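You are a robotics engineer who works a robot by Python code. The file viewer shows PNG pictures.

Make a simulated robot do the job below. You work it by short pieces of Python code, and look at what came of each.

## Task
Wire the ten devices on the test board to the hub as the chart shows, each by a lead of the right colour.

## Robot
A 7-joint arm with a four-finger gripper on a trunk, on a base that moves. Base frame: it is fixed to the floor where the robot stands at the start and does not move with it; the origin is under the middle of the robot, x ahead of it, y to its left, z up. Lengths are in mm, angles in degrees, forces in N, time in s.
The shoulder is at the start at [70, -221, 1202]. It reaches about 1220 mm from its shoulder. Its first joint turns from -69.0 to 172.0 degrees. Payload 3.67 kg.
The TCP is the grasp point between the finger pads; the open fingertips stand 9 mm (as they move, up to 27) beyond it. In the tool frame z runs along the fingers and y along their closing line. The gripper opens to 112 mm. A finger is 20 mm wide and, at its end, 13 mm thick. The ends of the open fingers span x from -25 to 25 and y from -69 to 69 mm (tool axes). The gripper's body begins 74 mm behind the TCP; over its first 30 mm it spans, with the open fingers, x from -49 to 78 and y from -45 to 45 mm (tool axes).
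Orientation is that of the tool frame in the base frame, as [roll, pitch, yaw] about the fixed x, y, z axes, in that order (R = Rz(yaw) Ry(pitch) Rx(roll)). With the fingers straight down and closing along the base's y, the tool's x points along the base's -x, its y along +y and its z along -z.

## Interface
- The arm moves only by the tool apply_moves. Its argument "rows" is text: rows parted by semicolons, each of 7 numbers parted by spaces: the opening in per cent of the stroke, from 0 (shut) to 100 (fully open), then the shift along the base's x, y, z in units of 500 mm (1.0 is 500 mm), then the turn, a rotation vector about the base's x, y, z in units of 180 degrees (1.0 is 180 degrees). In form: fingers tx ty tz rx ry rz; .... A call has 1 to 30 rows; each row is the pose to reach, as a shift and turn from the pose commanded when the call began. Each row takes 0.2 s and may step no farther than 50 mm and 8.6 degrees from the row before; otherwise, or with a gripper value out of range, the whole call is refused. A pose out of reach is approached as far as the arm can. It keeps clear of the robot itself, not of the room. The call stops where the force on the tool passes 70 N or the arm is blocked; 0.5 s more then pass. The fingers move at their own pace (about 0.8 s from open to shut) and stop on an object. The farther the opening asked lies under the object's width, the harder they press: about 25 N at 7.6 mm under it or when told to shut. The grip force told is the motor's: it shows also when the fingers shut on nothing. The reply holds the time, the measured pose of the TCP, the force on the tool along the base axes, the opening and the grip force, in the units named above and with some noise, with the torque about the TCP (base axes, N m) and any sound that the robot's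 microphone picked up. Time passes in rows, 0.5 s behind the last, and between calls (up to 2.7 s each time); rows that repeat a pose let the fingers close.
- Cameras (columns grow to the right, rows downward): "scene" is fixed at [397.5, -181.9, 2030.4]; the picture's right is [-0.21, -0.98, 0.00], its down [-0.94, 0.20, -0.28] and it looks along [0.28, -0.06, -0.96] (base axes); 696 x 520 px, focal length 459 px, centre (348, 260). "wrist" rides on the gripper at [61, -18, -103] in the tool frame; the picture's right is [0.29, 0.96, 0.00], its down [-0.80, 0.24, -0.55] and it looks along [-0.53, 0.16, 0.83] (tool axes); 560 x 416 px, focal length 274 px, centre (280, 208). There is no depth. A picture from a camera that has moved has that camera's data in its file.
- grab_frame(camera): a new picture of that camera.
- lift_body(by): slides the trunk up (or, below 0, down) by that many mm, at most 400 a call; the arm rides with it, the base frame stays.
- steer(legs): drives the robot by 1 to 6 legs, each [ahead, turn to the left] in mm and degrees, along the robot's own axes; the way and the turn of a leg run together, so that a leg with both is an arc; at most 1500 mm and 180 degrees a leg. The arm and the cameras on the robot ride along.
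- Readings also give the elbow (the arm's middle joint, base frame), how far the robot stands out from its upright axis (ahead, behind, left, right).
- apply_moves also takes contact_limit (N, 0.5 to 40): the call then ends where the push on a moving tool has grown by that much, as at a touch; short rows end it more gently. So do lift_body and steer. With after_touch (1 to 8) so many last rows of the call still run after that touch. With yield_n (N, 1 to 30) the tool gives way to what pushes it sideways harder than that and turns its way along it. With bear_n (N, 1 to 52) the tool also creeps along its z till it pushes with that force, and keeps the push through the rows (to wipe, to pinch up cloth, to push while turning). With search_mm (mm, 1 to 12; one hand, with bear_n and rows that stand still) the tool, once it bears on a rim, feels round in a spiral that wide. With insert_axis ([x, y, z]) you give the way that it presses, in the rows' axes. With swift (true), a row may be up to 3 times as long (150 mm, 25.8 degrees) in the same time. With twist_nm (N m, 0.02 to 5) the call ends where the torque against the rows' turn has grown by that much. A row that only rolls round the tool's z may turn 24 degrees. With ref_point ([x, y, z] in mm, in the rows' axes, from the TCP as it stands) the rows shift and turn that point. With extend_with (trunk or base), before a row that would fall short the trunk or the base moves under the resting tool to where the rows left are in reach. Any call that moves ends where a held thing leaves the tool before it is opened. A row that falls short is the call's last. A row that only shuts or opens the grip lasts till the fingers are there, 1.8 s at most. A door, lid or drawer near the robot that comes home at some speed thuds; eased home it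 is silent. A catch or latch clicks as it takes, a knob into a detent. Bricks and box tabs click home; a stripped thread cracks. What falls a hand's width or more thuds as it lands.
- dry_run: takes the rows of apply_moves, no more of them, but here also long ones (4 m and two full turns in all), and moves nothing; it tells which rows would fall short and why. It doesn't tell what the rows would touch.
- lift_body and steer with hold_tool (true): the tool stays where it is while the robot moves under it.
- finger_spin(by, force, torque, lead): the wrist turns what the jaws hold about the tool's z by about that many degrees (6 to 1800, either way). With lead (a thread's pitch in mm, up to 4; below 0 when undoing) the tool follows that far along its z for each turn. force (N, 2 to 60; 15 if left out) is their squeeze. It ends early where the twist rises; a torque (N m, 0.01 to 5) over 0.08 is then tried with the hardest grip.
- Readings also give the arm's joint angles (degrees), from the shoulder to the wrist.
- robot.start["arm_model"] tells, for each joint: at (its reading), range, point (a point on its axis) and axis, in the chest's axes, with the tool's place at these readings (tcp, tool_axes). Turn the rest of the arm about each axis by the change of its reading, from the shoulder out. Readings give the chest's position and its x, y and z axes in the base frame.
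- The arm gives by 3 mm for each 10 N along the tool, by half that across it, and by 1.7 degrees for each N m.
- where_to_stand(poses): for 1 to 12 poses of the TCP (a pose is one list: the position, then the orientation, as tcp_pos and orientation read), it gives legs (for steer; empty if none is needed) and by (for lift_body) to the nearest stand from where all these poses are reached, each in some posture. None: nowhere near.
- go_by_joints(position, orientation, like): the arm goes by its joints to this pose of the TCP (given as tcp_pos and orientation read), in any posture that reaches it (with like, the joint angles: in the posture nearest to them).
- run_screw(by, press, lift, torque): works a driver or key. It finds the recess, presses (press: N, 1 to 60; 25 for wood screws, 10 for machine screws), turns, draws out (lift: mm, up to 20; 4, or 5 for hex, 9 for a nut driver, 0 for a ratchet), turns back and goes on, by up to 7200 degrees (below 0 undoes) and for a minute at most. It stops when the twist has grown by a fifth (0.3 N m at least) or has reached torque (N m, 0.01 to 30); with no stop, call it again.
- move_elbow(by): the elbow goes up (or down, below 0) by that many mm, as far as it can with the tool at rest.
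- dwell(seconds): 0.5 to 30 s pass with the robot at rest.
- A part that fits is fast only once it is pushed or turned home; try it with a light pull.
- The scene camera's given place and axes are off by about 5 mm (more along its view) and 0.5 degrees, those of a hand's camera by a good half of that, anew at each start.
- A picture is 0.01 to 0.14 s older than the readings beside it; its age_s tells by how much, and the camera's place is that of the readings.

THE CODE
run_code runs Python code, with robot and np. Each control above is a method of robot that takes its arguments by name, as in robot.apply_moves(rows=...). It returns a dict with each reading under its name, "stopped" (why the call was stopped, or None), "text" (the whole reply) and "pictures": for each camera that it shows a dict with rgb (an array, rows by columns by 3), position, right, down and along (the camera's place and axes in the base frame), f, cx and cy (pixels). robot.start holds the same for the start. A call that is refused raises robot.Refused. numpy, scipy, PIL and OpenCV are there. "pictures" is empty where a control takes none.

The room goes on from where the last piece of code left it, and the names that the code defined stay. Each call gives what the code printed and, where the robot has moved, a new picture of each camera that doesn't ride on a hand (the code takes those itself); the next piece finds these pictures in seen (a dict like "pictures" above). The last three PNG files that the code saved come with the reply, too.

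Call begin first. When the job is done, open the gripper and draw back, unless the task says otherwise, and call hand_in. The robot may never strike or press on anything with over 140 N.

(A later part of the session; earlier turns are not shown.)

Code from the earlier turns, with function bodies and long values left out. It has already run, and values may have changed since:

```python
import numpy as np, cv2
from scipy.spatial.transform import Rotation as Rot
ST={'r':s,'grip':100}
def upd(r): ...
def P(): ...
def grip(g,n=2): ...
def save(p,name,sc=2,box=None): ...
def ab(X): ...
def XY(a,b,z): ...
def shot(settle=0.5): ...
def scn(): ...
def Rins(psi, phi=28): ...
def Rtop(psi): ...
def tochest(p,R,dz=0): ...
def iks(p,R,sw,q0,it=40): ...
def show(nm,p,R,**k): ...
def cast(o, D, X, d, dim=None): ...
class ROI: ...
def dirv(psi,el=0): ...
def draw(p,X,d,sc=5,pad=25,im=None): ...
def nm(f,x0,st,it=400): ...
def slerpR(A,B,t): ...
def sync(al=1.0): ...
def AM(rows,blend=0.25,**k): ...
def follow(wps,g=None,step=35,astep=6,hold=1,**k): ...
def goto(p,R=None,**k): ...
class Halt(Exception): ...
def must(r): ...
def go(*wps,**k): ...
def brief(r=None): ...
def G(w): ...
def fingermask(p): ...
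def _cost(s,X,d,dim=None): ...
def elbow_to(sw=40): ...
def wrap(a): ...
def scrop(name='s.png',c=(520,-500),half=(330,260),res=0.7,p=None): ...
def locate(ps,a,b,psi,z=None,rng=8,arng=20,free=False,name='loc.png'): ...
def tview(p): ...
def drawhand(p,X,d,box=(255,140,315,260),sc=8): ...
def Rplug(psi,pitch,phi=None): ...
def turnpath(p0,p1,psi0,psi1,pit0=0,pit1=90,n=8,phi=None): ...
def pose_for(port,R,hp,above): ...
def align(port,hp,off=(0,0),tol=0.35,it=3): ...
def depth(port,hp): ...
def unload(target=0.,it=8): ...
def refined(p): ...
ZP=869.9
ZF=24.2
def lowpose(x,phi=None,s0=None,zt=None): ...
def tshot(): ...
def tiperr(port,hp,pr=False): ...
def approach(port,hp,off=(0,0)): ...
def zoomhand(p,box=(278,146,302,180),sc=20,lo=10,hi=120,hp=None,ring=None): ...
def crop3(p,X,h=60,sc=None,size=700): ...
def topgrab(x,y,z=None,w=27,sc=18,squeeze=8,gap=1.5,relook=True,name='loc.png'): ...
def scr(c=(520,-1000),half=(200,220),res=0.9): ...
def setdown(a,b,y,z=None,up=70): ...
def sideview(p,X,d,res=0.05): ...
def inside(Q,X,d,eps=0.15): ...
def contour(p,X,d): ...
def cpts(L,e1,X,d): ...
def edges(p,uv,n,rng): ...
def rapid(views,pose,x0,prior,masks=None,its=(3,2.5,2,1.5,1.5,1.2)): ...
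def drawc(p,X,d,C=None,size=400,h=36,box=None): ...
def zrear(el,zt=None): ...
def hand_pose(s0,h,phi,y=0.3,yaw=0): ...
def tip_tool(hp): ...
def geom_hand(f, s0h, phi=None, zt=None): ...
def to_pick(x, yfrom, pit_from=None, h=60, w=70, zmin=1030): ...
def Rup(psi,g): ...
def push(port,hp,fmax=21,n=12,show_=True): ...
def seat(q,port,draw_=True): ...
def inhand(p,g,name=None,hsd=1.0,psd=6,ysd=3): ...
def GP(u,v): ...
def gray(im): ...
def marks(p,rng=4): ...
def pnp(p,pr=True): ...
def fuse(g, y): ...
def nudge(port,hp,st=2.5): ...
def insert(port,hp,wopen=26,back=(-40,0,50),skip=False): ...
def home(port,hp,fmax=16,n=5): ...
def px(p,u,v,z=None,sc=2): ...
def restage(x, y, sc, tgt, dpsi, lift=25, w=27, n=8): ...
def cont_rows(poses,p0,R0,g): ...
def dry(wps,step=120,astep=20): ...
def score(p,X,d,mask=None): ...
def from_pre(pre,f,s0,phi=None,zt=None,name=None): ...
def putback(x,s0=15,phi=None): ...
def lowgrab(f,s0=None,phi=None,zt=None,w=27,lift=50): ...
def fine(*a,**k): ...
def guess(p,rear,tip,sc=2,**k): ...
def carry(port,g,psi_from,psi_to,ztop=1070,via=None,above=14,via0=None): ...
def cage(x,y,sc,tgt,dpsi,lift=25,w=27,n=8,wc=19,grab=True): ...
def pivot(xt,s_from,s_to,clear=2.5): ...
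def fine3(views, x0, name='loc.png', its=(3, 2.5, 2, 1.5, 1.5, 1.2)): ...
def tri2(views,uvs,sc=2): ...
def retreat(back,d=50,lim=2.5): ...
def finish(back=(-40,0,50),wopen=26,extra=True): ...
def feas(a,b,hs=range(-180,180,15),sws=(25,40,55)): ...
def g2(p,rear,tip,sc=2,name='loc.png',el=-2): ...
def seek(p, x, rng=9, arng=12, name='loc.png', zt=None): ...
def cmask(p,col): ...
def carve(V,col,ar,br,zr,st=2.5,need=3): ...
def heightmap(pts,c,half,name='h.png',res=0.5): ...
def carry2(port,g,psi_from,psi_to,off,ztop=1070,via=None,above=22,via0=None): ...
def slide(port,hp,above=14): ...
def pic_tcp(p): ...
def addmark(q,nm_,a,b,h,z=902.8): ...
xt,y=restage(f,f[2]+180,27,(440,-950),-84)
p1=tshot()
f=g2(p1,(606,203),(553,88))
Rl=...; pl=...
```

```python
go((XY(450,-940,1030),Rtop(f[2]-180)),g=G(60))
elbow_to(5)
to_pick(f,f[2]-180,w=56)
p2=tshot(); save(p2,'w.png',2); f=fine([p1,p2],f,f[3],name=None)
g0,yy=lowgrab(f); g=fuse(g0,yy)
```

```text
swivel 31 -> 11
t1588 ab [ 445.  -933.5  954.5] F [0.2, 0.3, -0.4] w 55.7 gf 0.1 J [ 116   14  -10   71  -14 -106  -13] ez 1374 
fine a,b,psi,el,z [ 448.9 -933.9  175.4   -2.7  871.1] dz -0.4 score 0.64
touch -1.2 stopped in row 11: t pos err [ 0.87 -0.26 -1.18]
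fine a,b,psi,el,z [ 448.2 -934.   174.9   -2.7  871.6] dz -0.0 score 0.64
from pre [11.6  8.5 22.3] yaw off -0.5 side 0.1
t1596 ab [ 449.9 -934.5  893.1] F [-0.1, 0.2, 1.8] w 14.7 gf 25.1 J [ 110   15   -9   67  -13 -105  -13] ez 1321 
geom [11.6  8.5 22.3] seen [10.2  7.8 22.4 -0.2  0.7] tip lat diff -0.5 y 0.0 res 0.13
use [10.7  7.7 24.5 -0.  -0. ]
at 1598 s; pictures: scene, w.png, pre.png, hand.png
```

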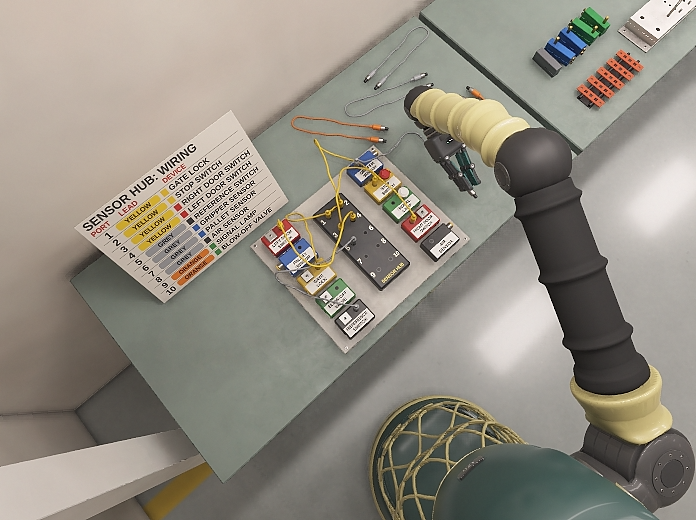

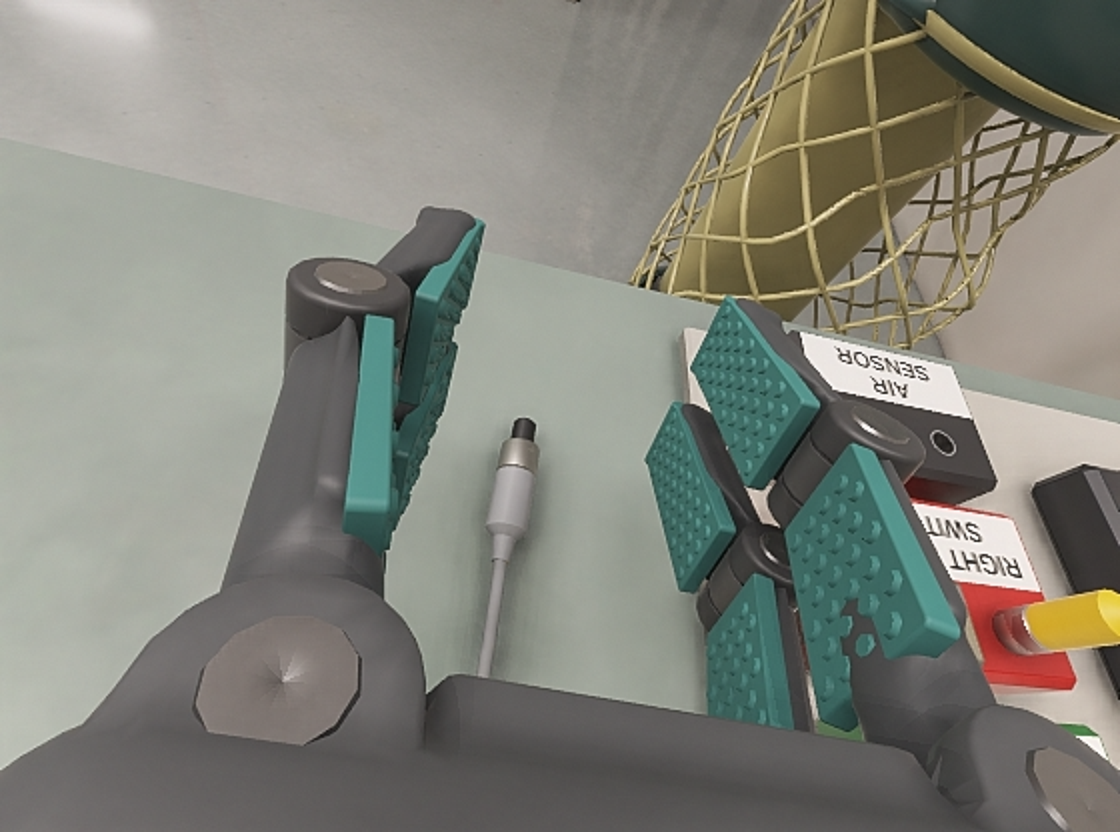

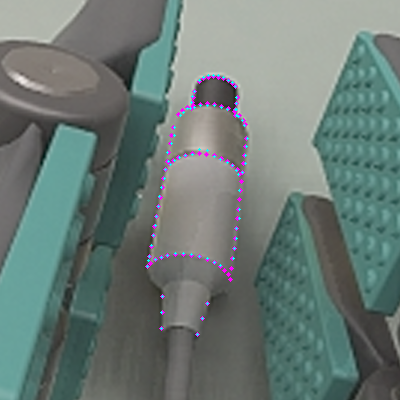

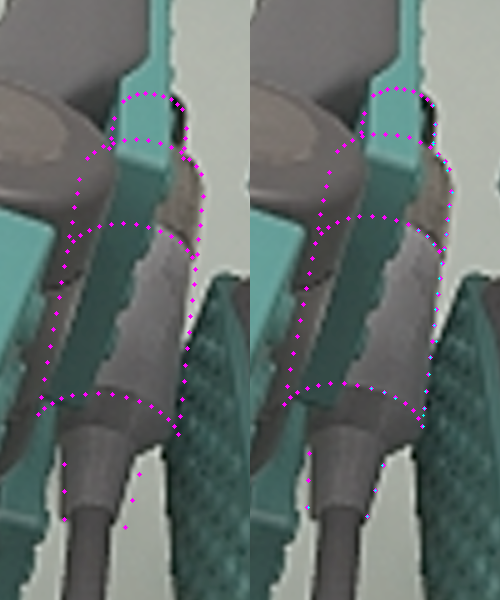

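```python
hp=carry(6,g,f[2],178,ztop=1060,via=(485,-665))
elbow_to(36)
p=shot(); save(p,'w.png',2); pnp(p)
scrop('s.png',c=(600,-720),half=(240,240),res=0.55)
```

```text
t1610 ab [ 501.7 -651.9  965.9] F [0.2, 0.4, -1.3] w 14.7 gf 24.0 J [145  -3   2 121  -3   1   5] ez 1593 
swivel -1 -> 37
pnp [7, 8, 'pal', 'lamp', '7', '8', 'gate', 'gate', 'pal', 'pal', 'lamp', 'lamp', 'lamp', 'lamp', 'stop', 'stop', 'stop', 'stop', 'stop'] res 0.31 vs reading [ 1.22 -0.86 -0.11]
at 1615 s; pictures: scene, w.png, s.png
```

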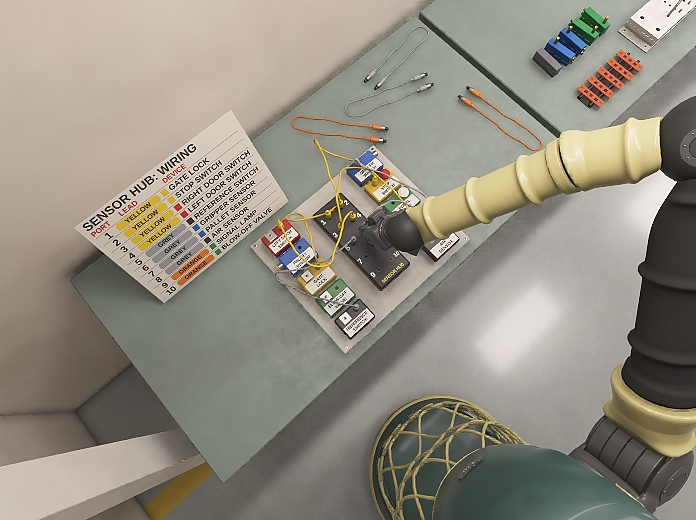

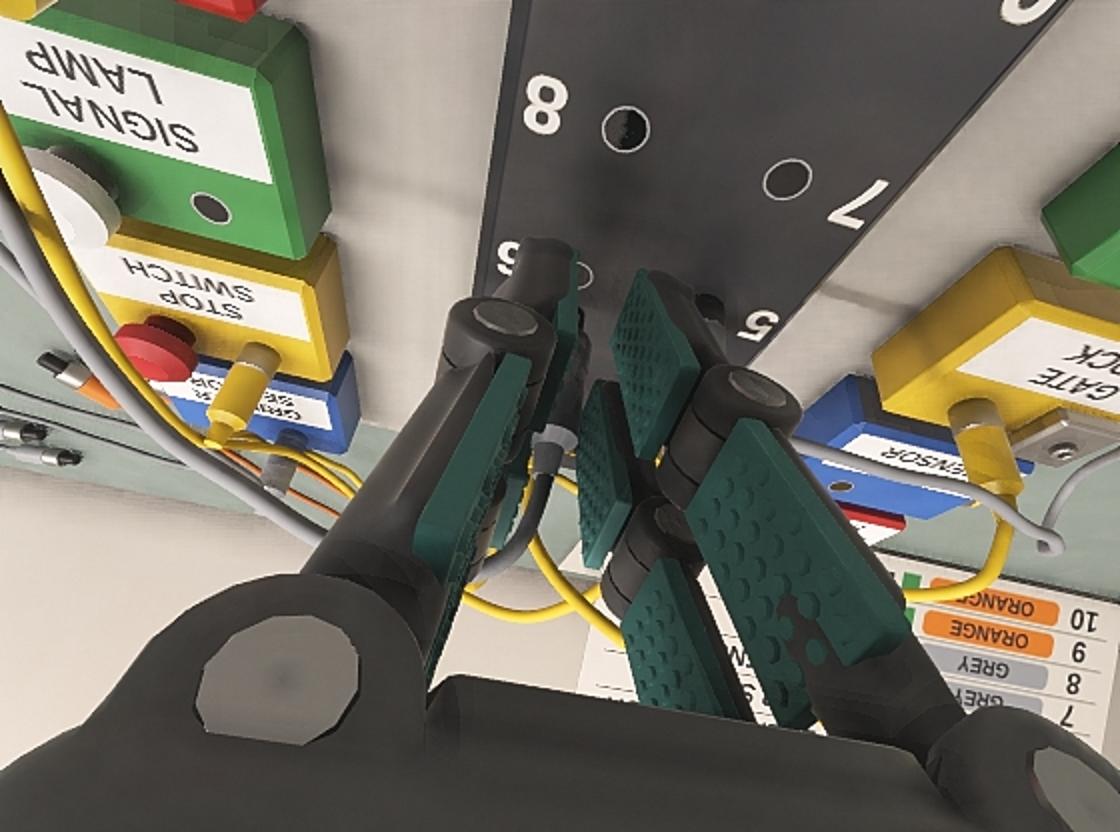

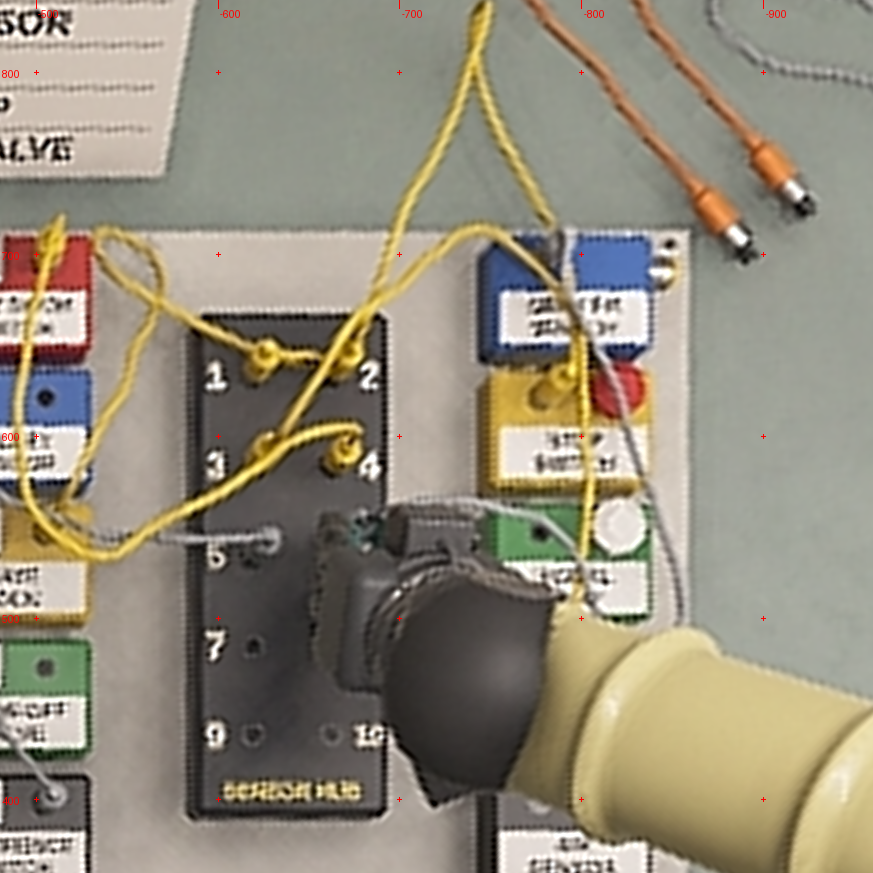

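```python
ok=insert(6,hp,wopen=25,back=(-45,5,45)); print(ok)
p=shot(); save(p,'w.png',2)
scrop('s.png',c=(620,-880),half=(420,350),res=0.75)
```

```text
pnp [7, 8, 'pal', 'lamp', '7', '8', 'gate', 'gate', 'pal', 'pal', 'lamp', 'lamp', 'lamp', 'lamp', 'stop', 'stop', 'stop', 'stop', 'stop'] res 0.32 vs reading [ 1.18 -0.76 -0.02]
hover err [ 0.9   0.31 14.64] 19
low err [ 0.56 -0.55  5.14] 16
touch at [-1.04 -0.01 -1.37] 12 F [ 1.59 -0.52  0.85] stopped
nudge F [-0.8 -1.1  2.6] tip [-1.  -0.1 -2. ] 17
nudge F [-0.3 -3.   3.1] tip [-1.   0.2 -3.8] 16
  0 F [-0.6 -0.9  6.8] tip [-1.   0.4 -4.9] 10 
  1 F [-0.9 -1.6 10.5] tip [-0.7  0.4 -6.1] 11 
  2 F [-0.5 -1.   8.9] tip [-0.7  0.4 -8.8] 10 
  >> heard: snap
  3 F [-0.8 -1.2 10.6] tip [ -0.6   0.3 -10.5] 12 
  home F [-0.7 -1.9 13.6] tip [ -0.4   0.3 -10.8] 8 
  home F [-2.  -3.8 17.8] tip [ -0.3   0.2 -10.9] 2 
pull -4.7 gave 0.2
t1647 ab [ 435.  -646.7 1030.2] F [-0.3, 0.6, -0.4] w 24.7 gf 0.0 J [148  30  25 130  85  37 -96] ez 1558 
True
at 1648 s; pictures: scene, w.png, s.png
```

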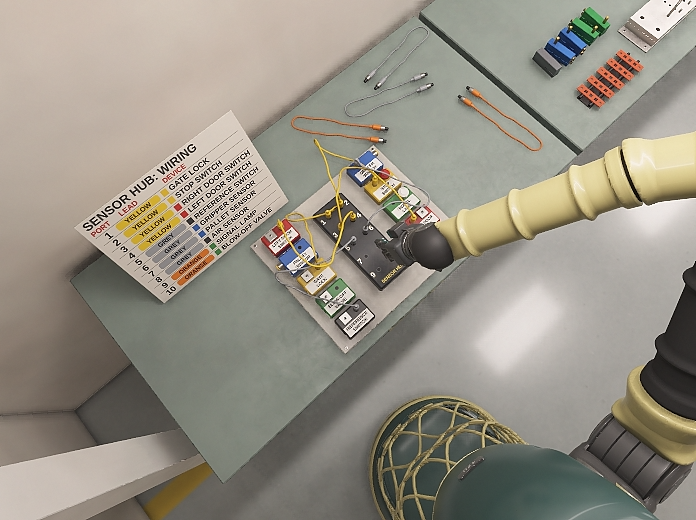

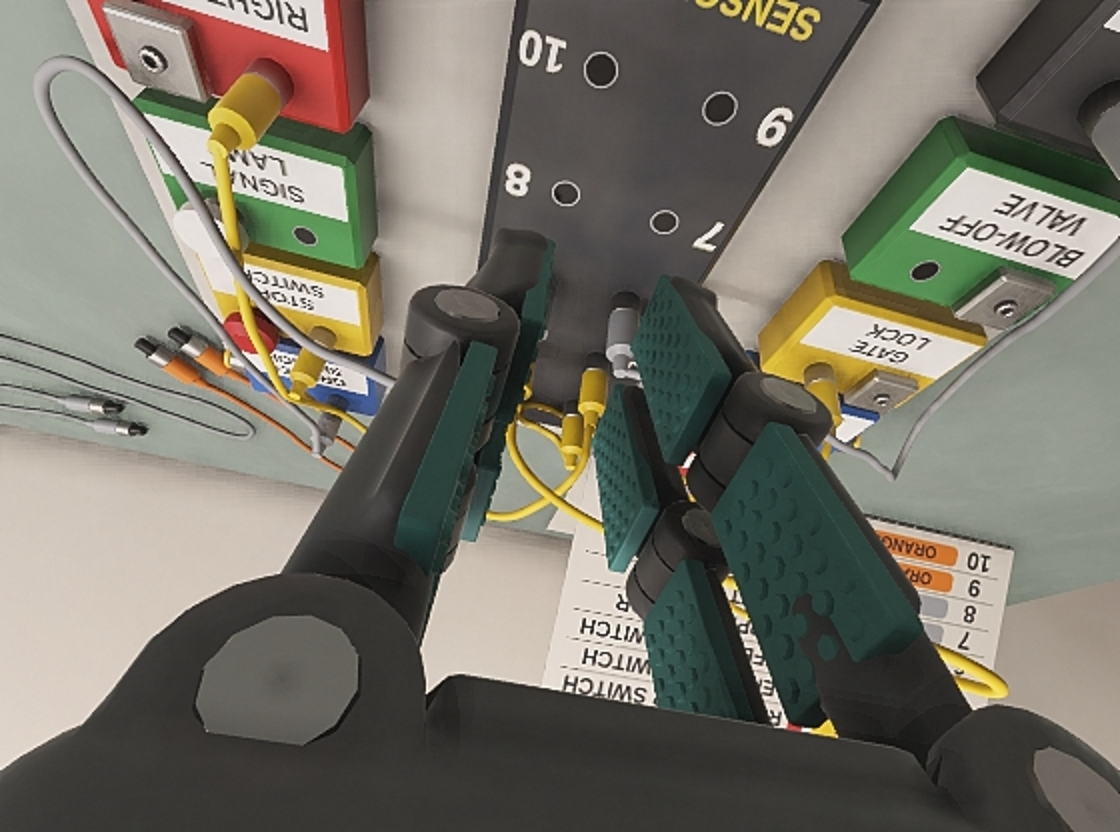

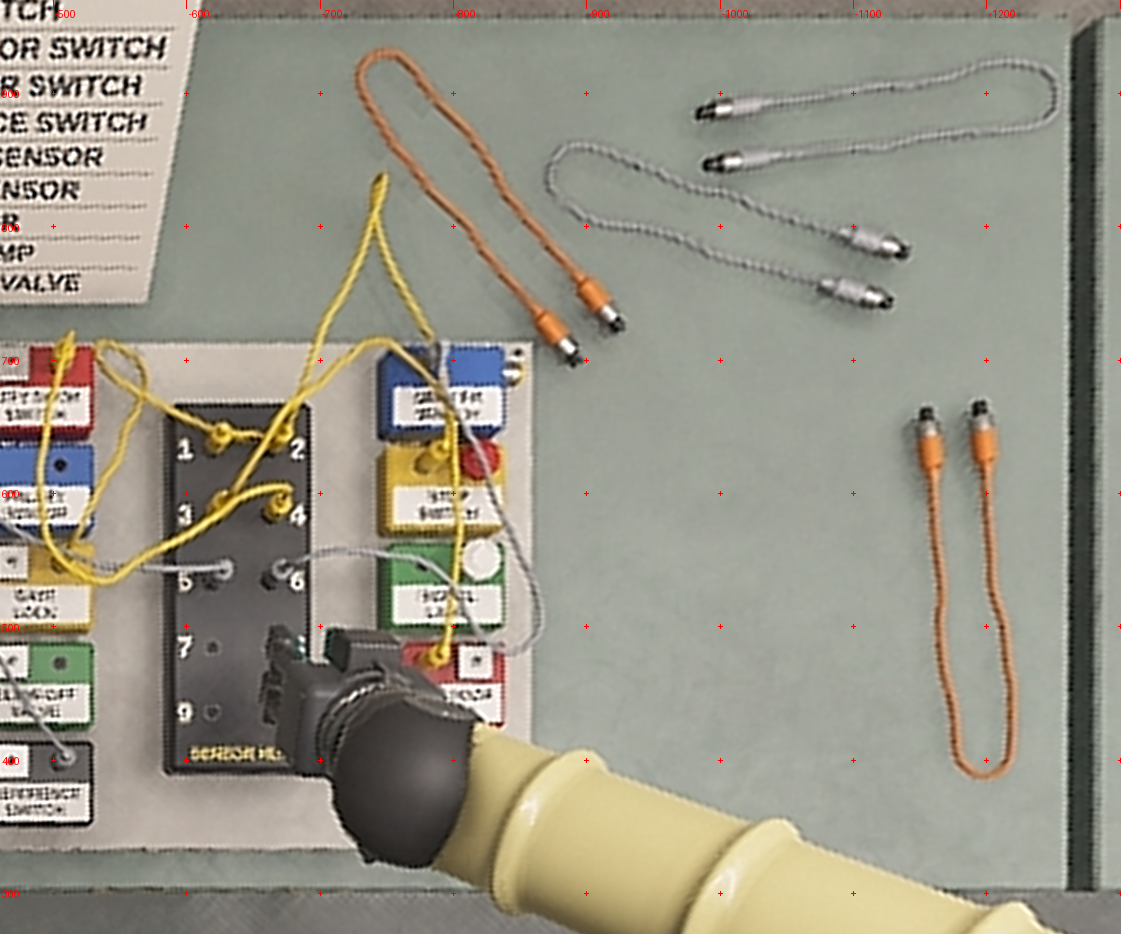

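```python
go((XY(410,-660,1150),ST['cR']),step=20); grip(100)
go((XY(500,-950,1200),Rtop(0)),step=30); brief()
def unflip():
    J=np.array(ST['r']['joint angles'],float)
    if J[5]>0:
        L=J.copy(); L[4]=wrap(J[4]+180); L[5]=-J[5]; L[6]=wrap(J[6]+180)
        upd(robot.go_by_joints(position=[float(v) for v in ST['cp']],orientation=[float(v) for v in Rot.from_matrix(ST['cR']).as_euler('xyz',degrees=True)],like=[float(v) for v in L])); sync(); brief()
unflip()
elbow_to(30)
go((XY(715,-1080,1040),Rins(0,18)),step=30); brief()
p1=tshot(); save(p1,'w.png',2)
f=seek(p1,(755,-1085,-105),rng=12,arng=12)
for h in (-105,-98,-92):
    fh=f.copy(); fh[2]=h; pl,Rl=lowpose(fh,25,13); show('low %d'%h,pl,Rl,sws=(0,20,40))
```

```text
t1654 ab [ 497.4 -949.6 1199.9] F [0.2, 0.3, -0.5] w 112.2 gf 0.1 J [ 150   51   28   92  123   82 -164] ez 1470 
t1661 ab [ 499.8 -950.1 1200.1] F [0.9, -0.7, 0.4] w 112.2 gf 0.1 J [151  50  27  92 -56 -81  16] ez 1474 
swivel 59 -> 31
t1665 ab [  711.4 -1078.5  1039.8] F [-0.5, -0.2, -0.2] w 112.2 gf 0.1 J [126  36  13  61 -30 -49 -13] ez 1413 
fine a,b,psi,el,z [  757.6 -1082.   -109.1    -0.    869.2] dz -0.7 score 0.60
low -105
    0 [ 84  11   1  11 -66 -84 -74] margin 9 ez 1096 
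    20 [ 83  12  21  10 -85 -86 -74] margin 8 ez 1092 
    40 [  82   14   41   10 -105  -87  -74] margin 8 ez 1090 
low -98
    0 [ 94  11  -1  34 -70 -73 -65] margin 31 ez 1190 
    20 [ 94  16  19  34 -90 -79 -64] margin 31 ez 1184 
    40 [  91   21   39   34 -109  -85  -65] margin 30 ez 1166 
low -92
    0 [ 99  11  -2  43 -75 -67 -62] margin 34 ez 1227 
    20 [ 98  18  17  43 -94 -74 -61] margin 40 ez 1219 
    40 [  94   24   37   43 -112  -81  -63] margin 33 ez 1194
at 1666 s; pictures: scene, w.png, loc.png
```

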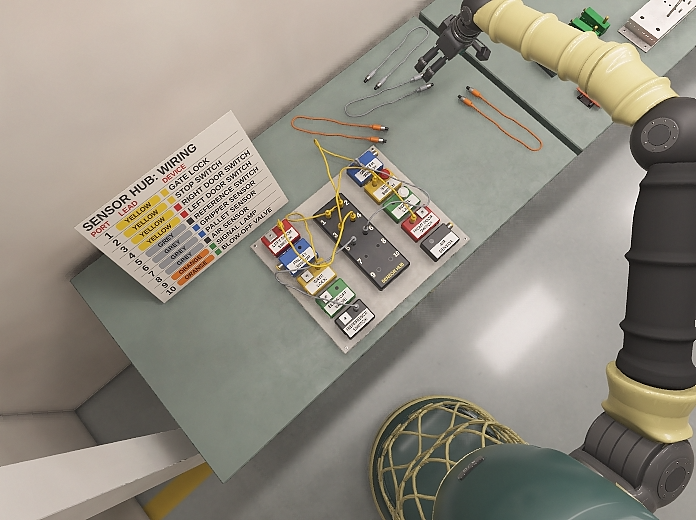

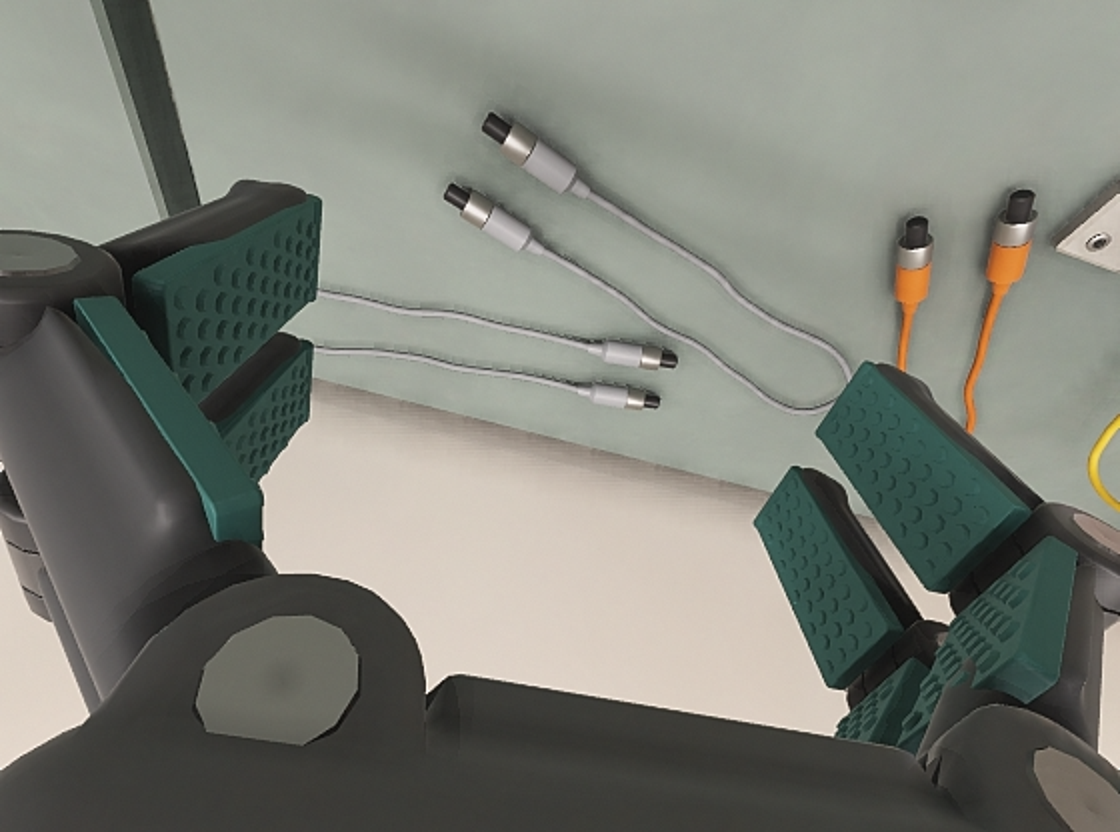

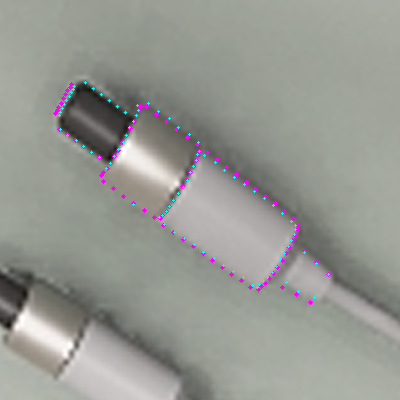

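```python
r=ST['r']; print({k:v for k,v in r.items() if k not in('pictures','text')})
def Rtilt(y,ax_deg,roll_deg,psi):
    # lean the wrist by ax_deg toward heading psi and by roll_deg toward heading psi+90
    return Rot.from_rotvec(-dirv(psi)*np.radians(roll_deg)).as_matrix()@Rot.from_rotvec(dirv(psi+90)*np.radians(ax_deg)).as_matrix()@Rtop(y)
X=XY(f[0],f[1],888)+20*dirv(f[2])
for ax,ro in [(0,0),(0,6),(0,10),(25,0),(25,6),(45,0),(45,6)]:
    R=Rtilt(f[2]+180,ax,ro,f[2]+180); pc,Rc=tochest(X,R,0); q,e=iks(pc,Rc,30,np.array([110,25,20,40,-30,-70,0.])); print(ax,ro,np.round(ab(X-R[:,2]*250)),np.round(q),round(e,3))
print(robot.where_to_stand(poses=[[*map(float,XY(850,-1012,888)),*map(float,Rot.from_matrix(Rtop(100)).as_euler('xyz',degrees=True))]])['text'])
```

```text
{'stopped': None, 'time_s': 1665.6, 'tcp_pos': [1159.5, -574.0, 1040.0], 'orientation': [-179.6, 18.0, -149.6], 'force': [-0.5, 0.5, -0.3], 'mean force': [0.24, 0.13, 0.21], 'wrist_torque': [-0.04, 0.02, -0.01], 'gripper_width': 112.2, 'gripper_force': 0.0, 'joint angles': [126.3, 36.1, 12.9, 61.2, -30.3, -49.3, -13.4], 'elbow': [662.5, -736.5, 1412.9], 'trunk travel left (down, up)': [-636.0, 204.0], 'robot x, y, heading': [41.6, -468.7, 27.1], 'stands out': [980.0, 280.0, 300.0, 682.0], 'chest position': [40.1, -468.5, 1187.7], 'chest axes': [[0.8911, 0.4537, -0.0003], [-0.4537, 0.8911, 0.0006], [0.0005, -0.0004, 1.0]]}
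0 0 [  751. -1101.  1138.] [ 89.  25.  26.   8. -26. -81. -96.] 0.008
0 6 [  726. -1092.  1137.] [100.  31.  25.  32. -32. -65. -89.] 0.001
0 10 [  710. -1087.  1134.] [104.  33.  23.  39. -33. -58. -87.] 0.0
25 0 [  786. -1001.  1115.] [  85.   19. -148.   -2.  125.  -83.  -89.] 0.001
25 6 [ 763. -993. 1113.] [ 99.  26.  26.  34. -60. -69. -72.] 0.0
45 0 [ 809. -934. 1065.] [  79.   13. -147.    7.  105.  -86.  -87.] 0.009
45 6 [ 792. -928. 1064.] [  86.   17. -149.  -12.  103.  -79.  -73.] 0.0
legs: [[0.0, -33.7], [270.4, 0.0], [0.0, 33.7]]
by: 0.0
at 1666 s; pictures: scene
```

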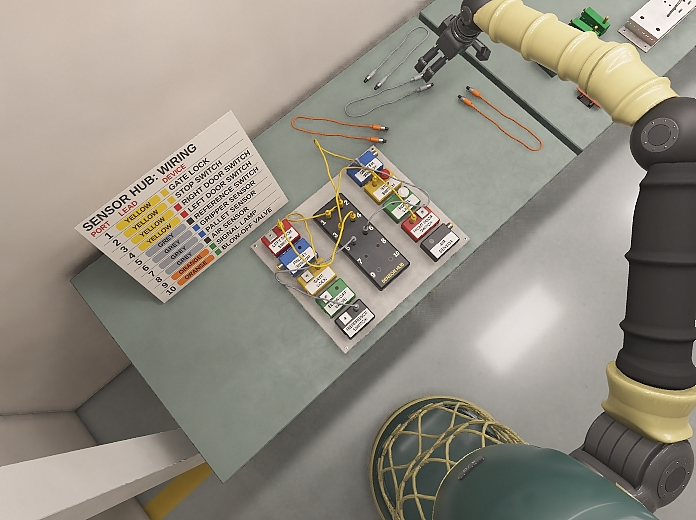

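```python
def tiltgrab(x,R,sc,d,w=25,h=55):
    c=XY(x[0],x[1],ZP)+sc*dirv(x[2]); pt=c-(ZF-d)*R[:,2]
    go((pt-R[:,2]*h,R),g=G(w),hold=3,blend=0); sync(0.5)
    must(goto(pt-R[:,2]*12,R,hold=0,blend=0,contact_limit=5,step=8))
    r=goto(pt+[0,0,-1.5],R,step=3,contact_limit=3,blend=0); print('dz',P()[2]-pt[2],r['stopped'])
    grip(G(5),3); brief()
y=f[2]+180; R=Rtilt(y,0,7,y)
go((XY(730,-1095,1000),R),step=25)
tiltgrab(f,R,20,3.6)
go((ST['cp']+XY(-8,3,25),R),step=8); brief()
p=shot(); save(p,'w.png',2)
```

```text
dz 0.2535492761887781 None
t1674 ab [  750.6 -1099.5   890.6] F [-0.4, 0.0, 0.0] w 15.1 gf 24.8 J [101  33  28  35 -37 -64 -87] ez 1245 
t1676 ab [  742.9 -1095.4   915.3] F [-0.2, -0.5, 0.2] w 15.1 gf 24.9 J [105  34  27  39 -37 -63 -86] ez 1268
at 1676 s; pictures: scene, w.png
```

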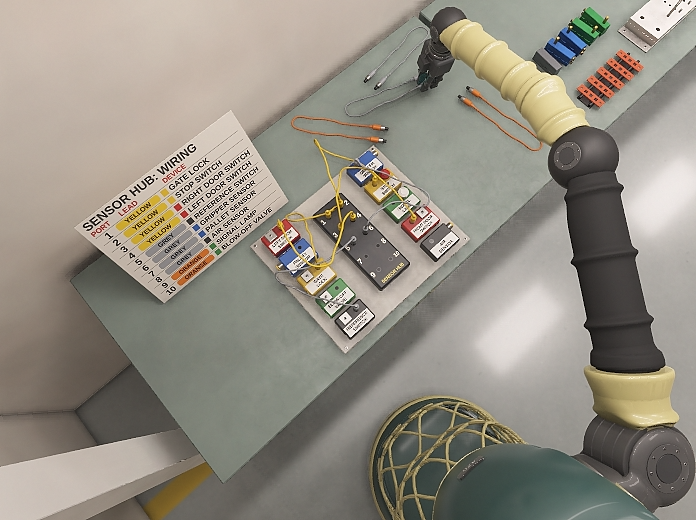

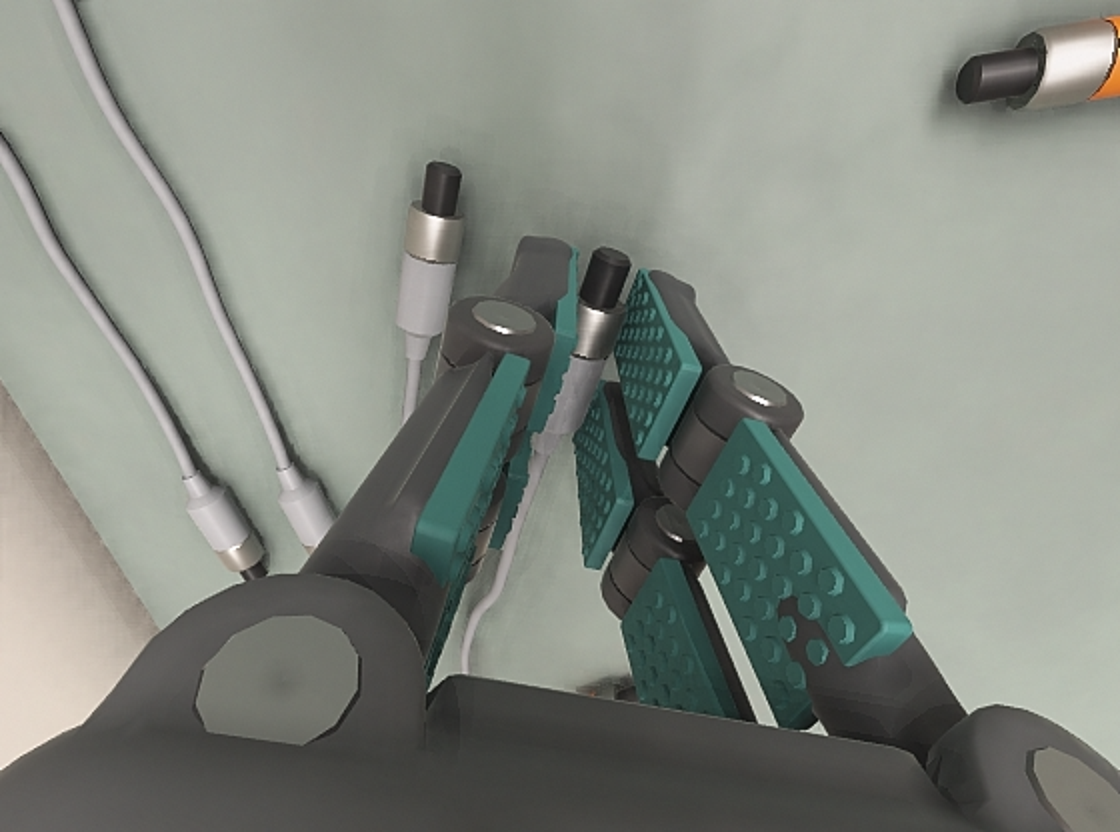

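```python
go((XY(680,-1080,1060),Rtop(y)),step=12)
r=upd(robot.lift_body(by=150)); sync(); brief()
go((XY(620,-1060,1320),Rtop(y)),(XY(540,-1040,1430),Rtop(y)),step=10); brief()
upd(robot.dwell(seconds=2))
p=shot(); save(p,'w.png',2)
```

```text
t1682 ab [  681.4 -1081.6  1209.6] F [0.9, -0.4, -0.4] w 14.4 gf 24.8 J [121  37  24  51 -41 -75 -81] ez 1525 
t1688 ab [  539.7 -1039.4  1432. ] F [-0.1, -0.5, -0.5] w 14.4 gf 24.8 J [151  42  18  73 -45 -85 -73] ez 1668
at 1692 s; pictures: scene, w.png
```

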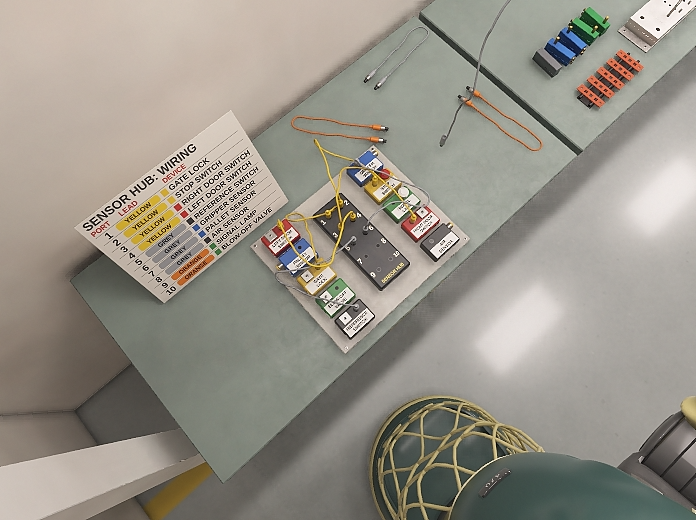

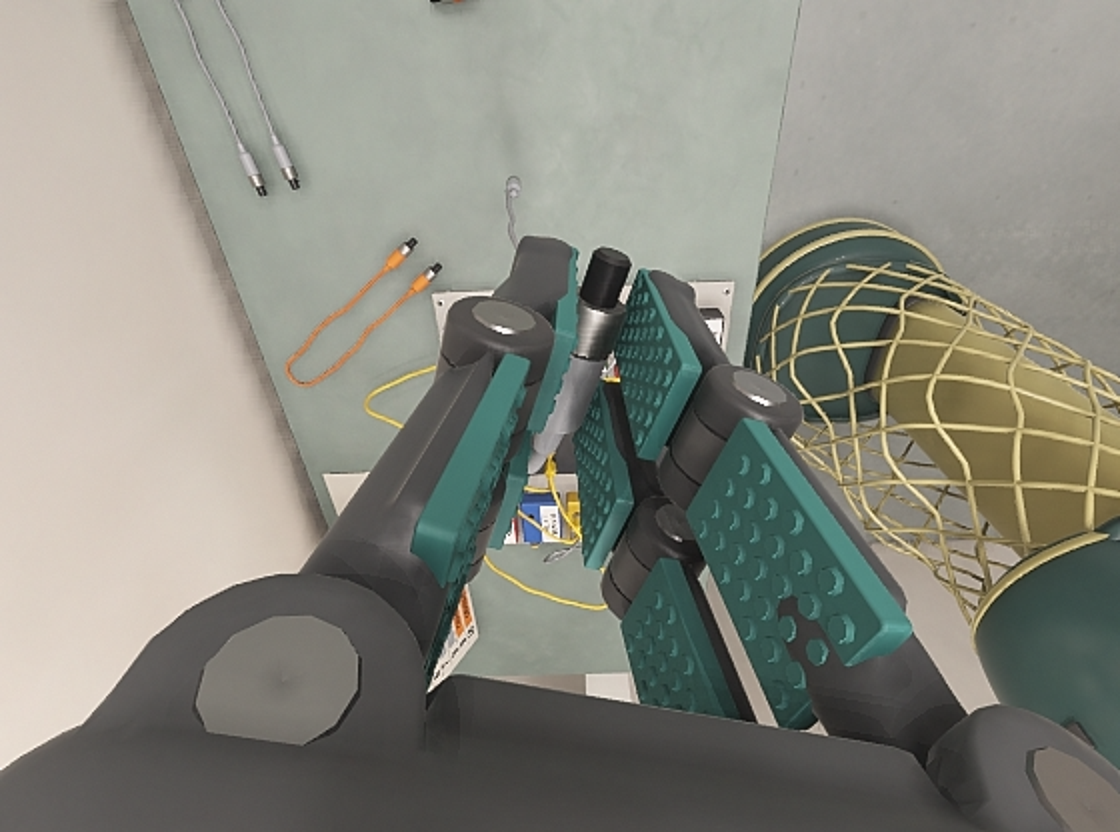

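```python
s=scn(); print(ab(tri2([p,s],[(513,184),(443*2,144*2)])))
wps=[(XY(400,-950,1440),Rtop(75)),(XY(325,-800,1440),Rtop(80)),(XY(320,-450,1440),Rtop(80)),(XY(380,-280,1435),Rtop(60))]
print(dry(wps))
```

```text
[ 586.08 -989.53  899.22]
every row is in reach
at 1696 s; pictures: scene
```

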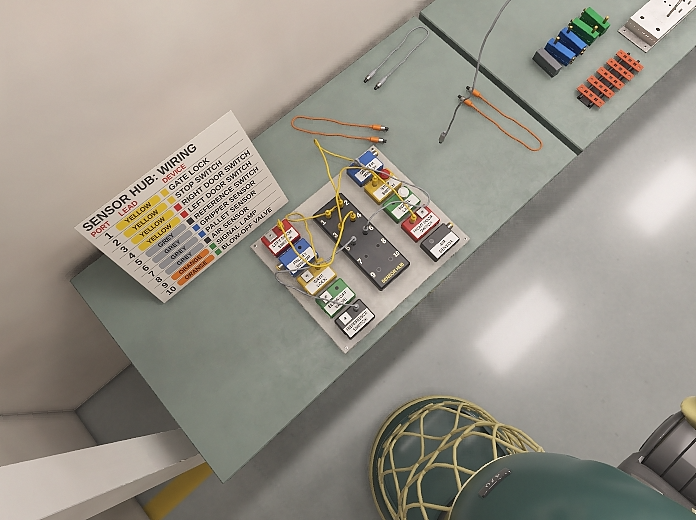

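```python
wps=[(XY(470,-1020,1480),Rtop(75)),(XY(340,-950,1485),Rtop(80)),(XY(285,-800,1485),Rtop(85)),(XY(285,-450,1485),Rtop(85)),(XY(380,-270,1470),Rtop(70))]
go(*wps,step=12); brief()
upd(robot.dwell(seconds=3))
p=shot(); save(p,'w.png',2)
```

```text
t1719 ab [ 380.5 -269.5 1470.7] F [0.4, -0.1, -0.3] w 14.4 gf 24.0 J [147   6  64  94 -33 -77  -6] ez 1766
at 1723 s; pictures: scene, w.png
```

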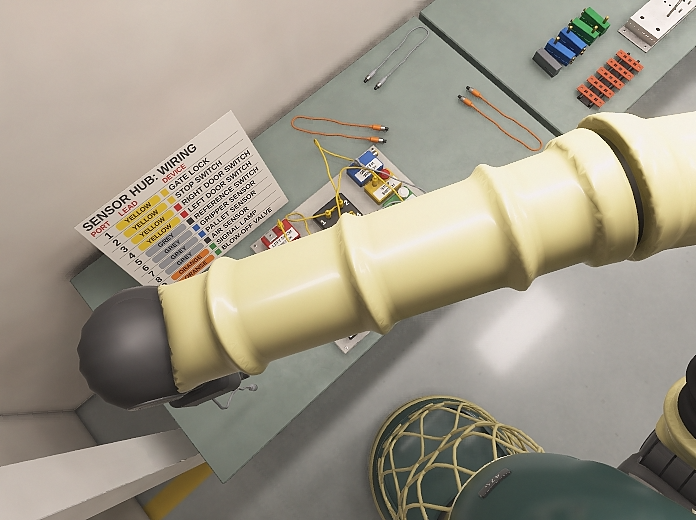

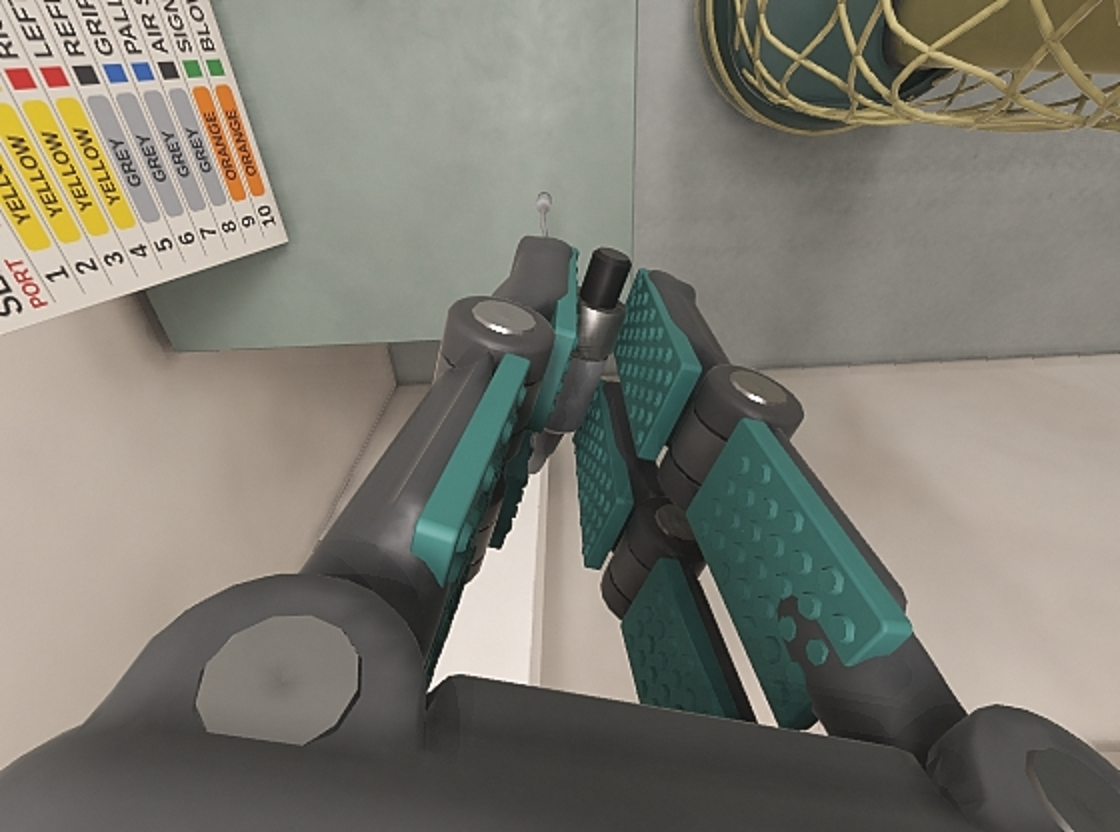

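```python
go((XY(430,-150,1440),Rtop(-5)),step=10,astep=3); upd(robot.dwell(seconds=3))
go((XY(430,-150,1350),Rtop(-5)),step=7)
r=upd(robot.lift_body(by=-150,hold_tool=True)); sync(); brief()
go((XY(425,-200,1150),Rtop(-12)),(XY(425,-250,1000),Rtop(-20)),step=9); brief()
elbow_to(35)
scrop('s.png',c=(560,-280),half=(300,280),res=0.7)
```

```text
t1739 ab [ 430.  -151.8 1350.1] F [-0.5, -0.6, -0.8] w 14.7 gf 24.6 J [149 -12  56  72 -19 -81  59] ez 1609 
t1749 ab [ 425.6 -249.  1001.8] F [0.1, 0.8, -0.4] w 14.7 gf 24.3 J [140 -14  40 100 -23 -43  73] ez 1554 
swivel 15 -> 35
at 1750 s; pictures: scene, s.png
```

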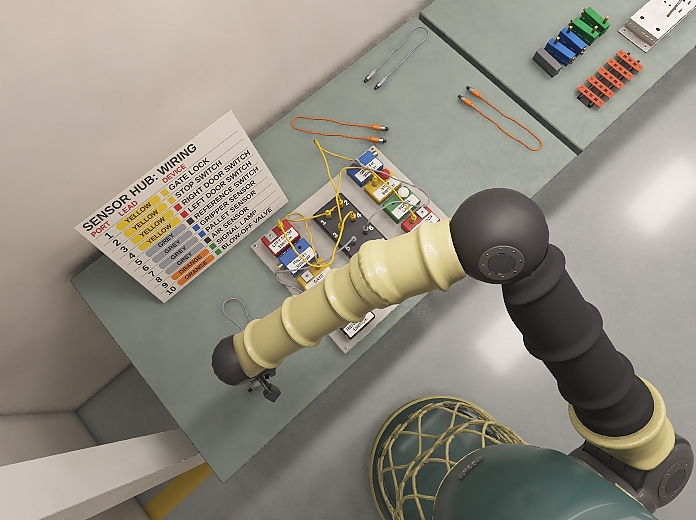

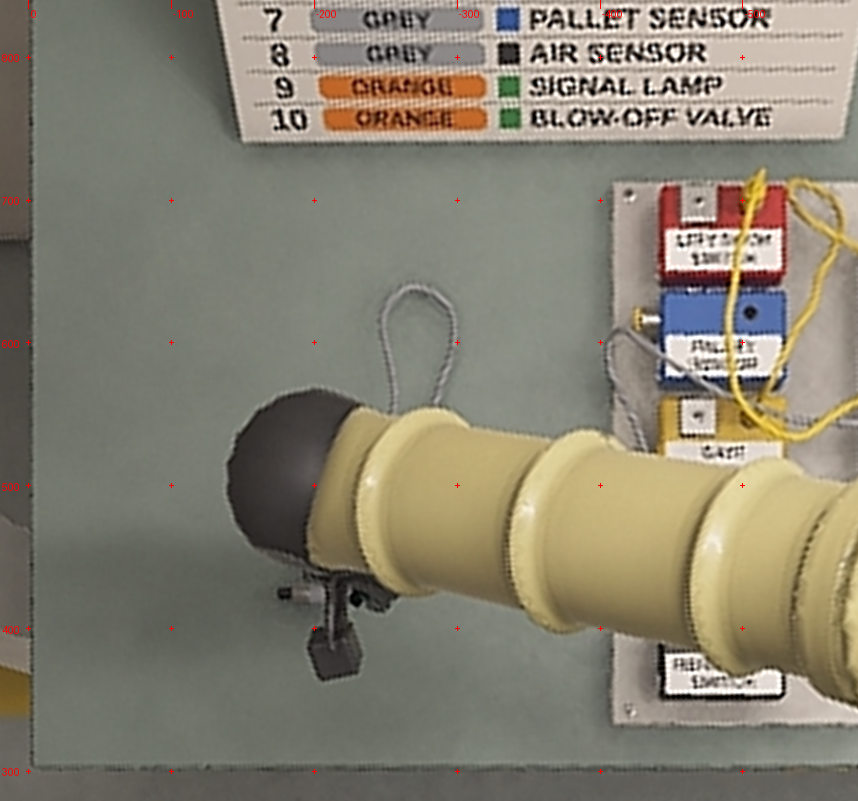

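```python
go((XY(425,-315,945),Rtop(-8)),step=8)
p=shot(); save(p,'w.png',2)
scrop('s.png',c=(520,-280),half=(240,220),res=0.6)
```

```text
at 1753 s; pictures: scene, w.png, s.png
```

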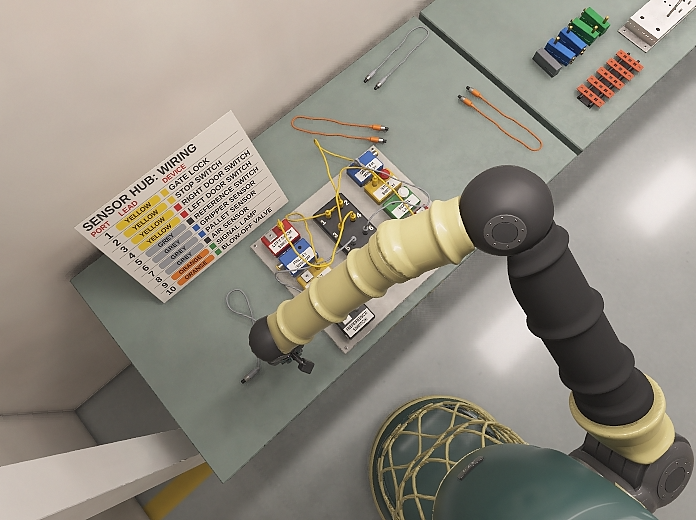

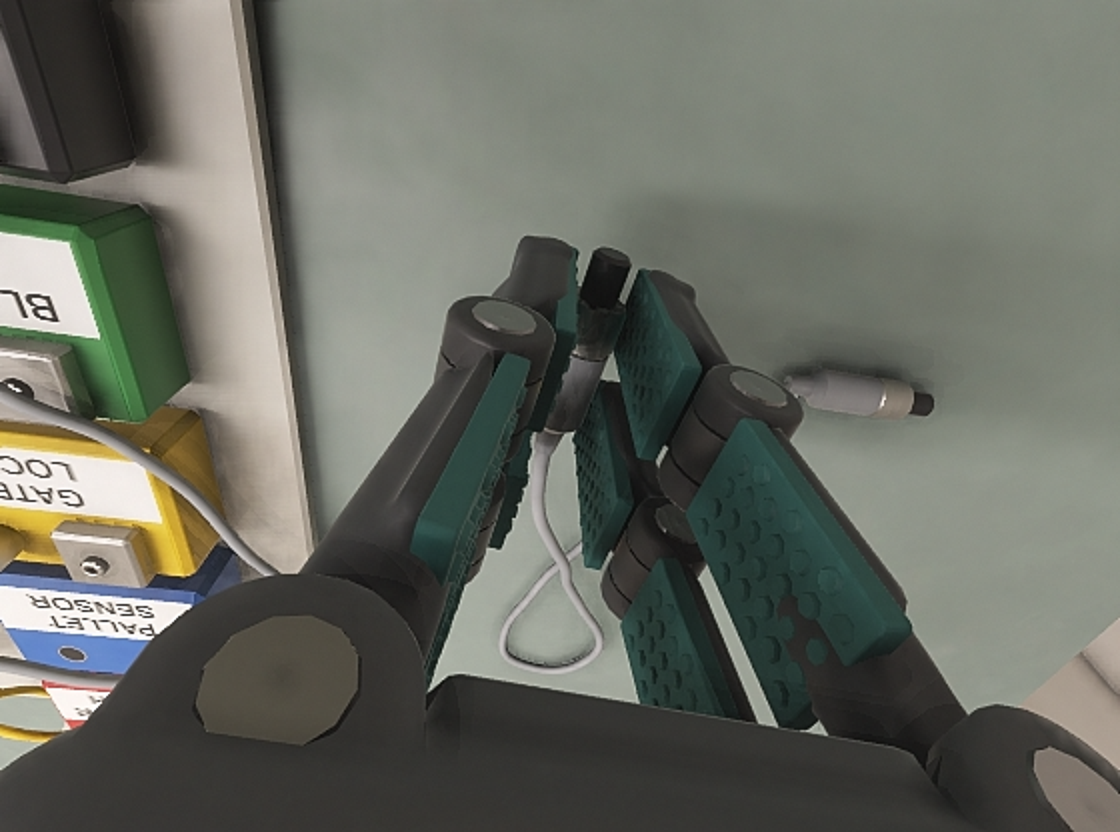

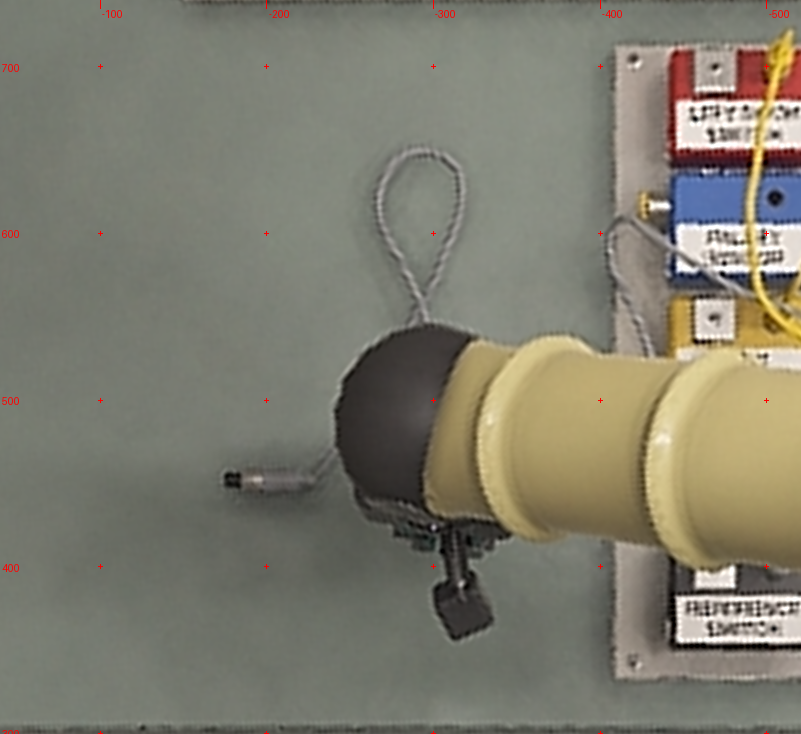

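```python
setdown(420,-305,-10,z=871.6)
go((XY(445,-310,1010),Rtop(-10)),g=100)
p1=tshot(); save(p1,'w.png',2)
f=seek(p1,(440,-308,175),rng=10,arng=20)
```

```text
t1756 ab [ 420.7 -303.9  890. ] F [0.2, -0.6, -0.6] w 14.4 gf 24.5 J [123  -2  45 106 -58 -42  86] ez 1448 
fine a,b,psi,el,z [ 439.1 -299.7  184.4   -1.   869.7] dz -0.8 score 0.68
at 1760 s; pictures: scene, w.png, loc.png
```

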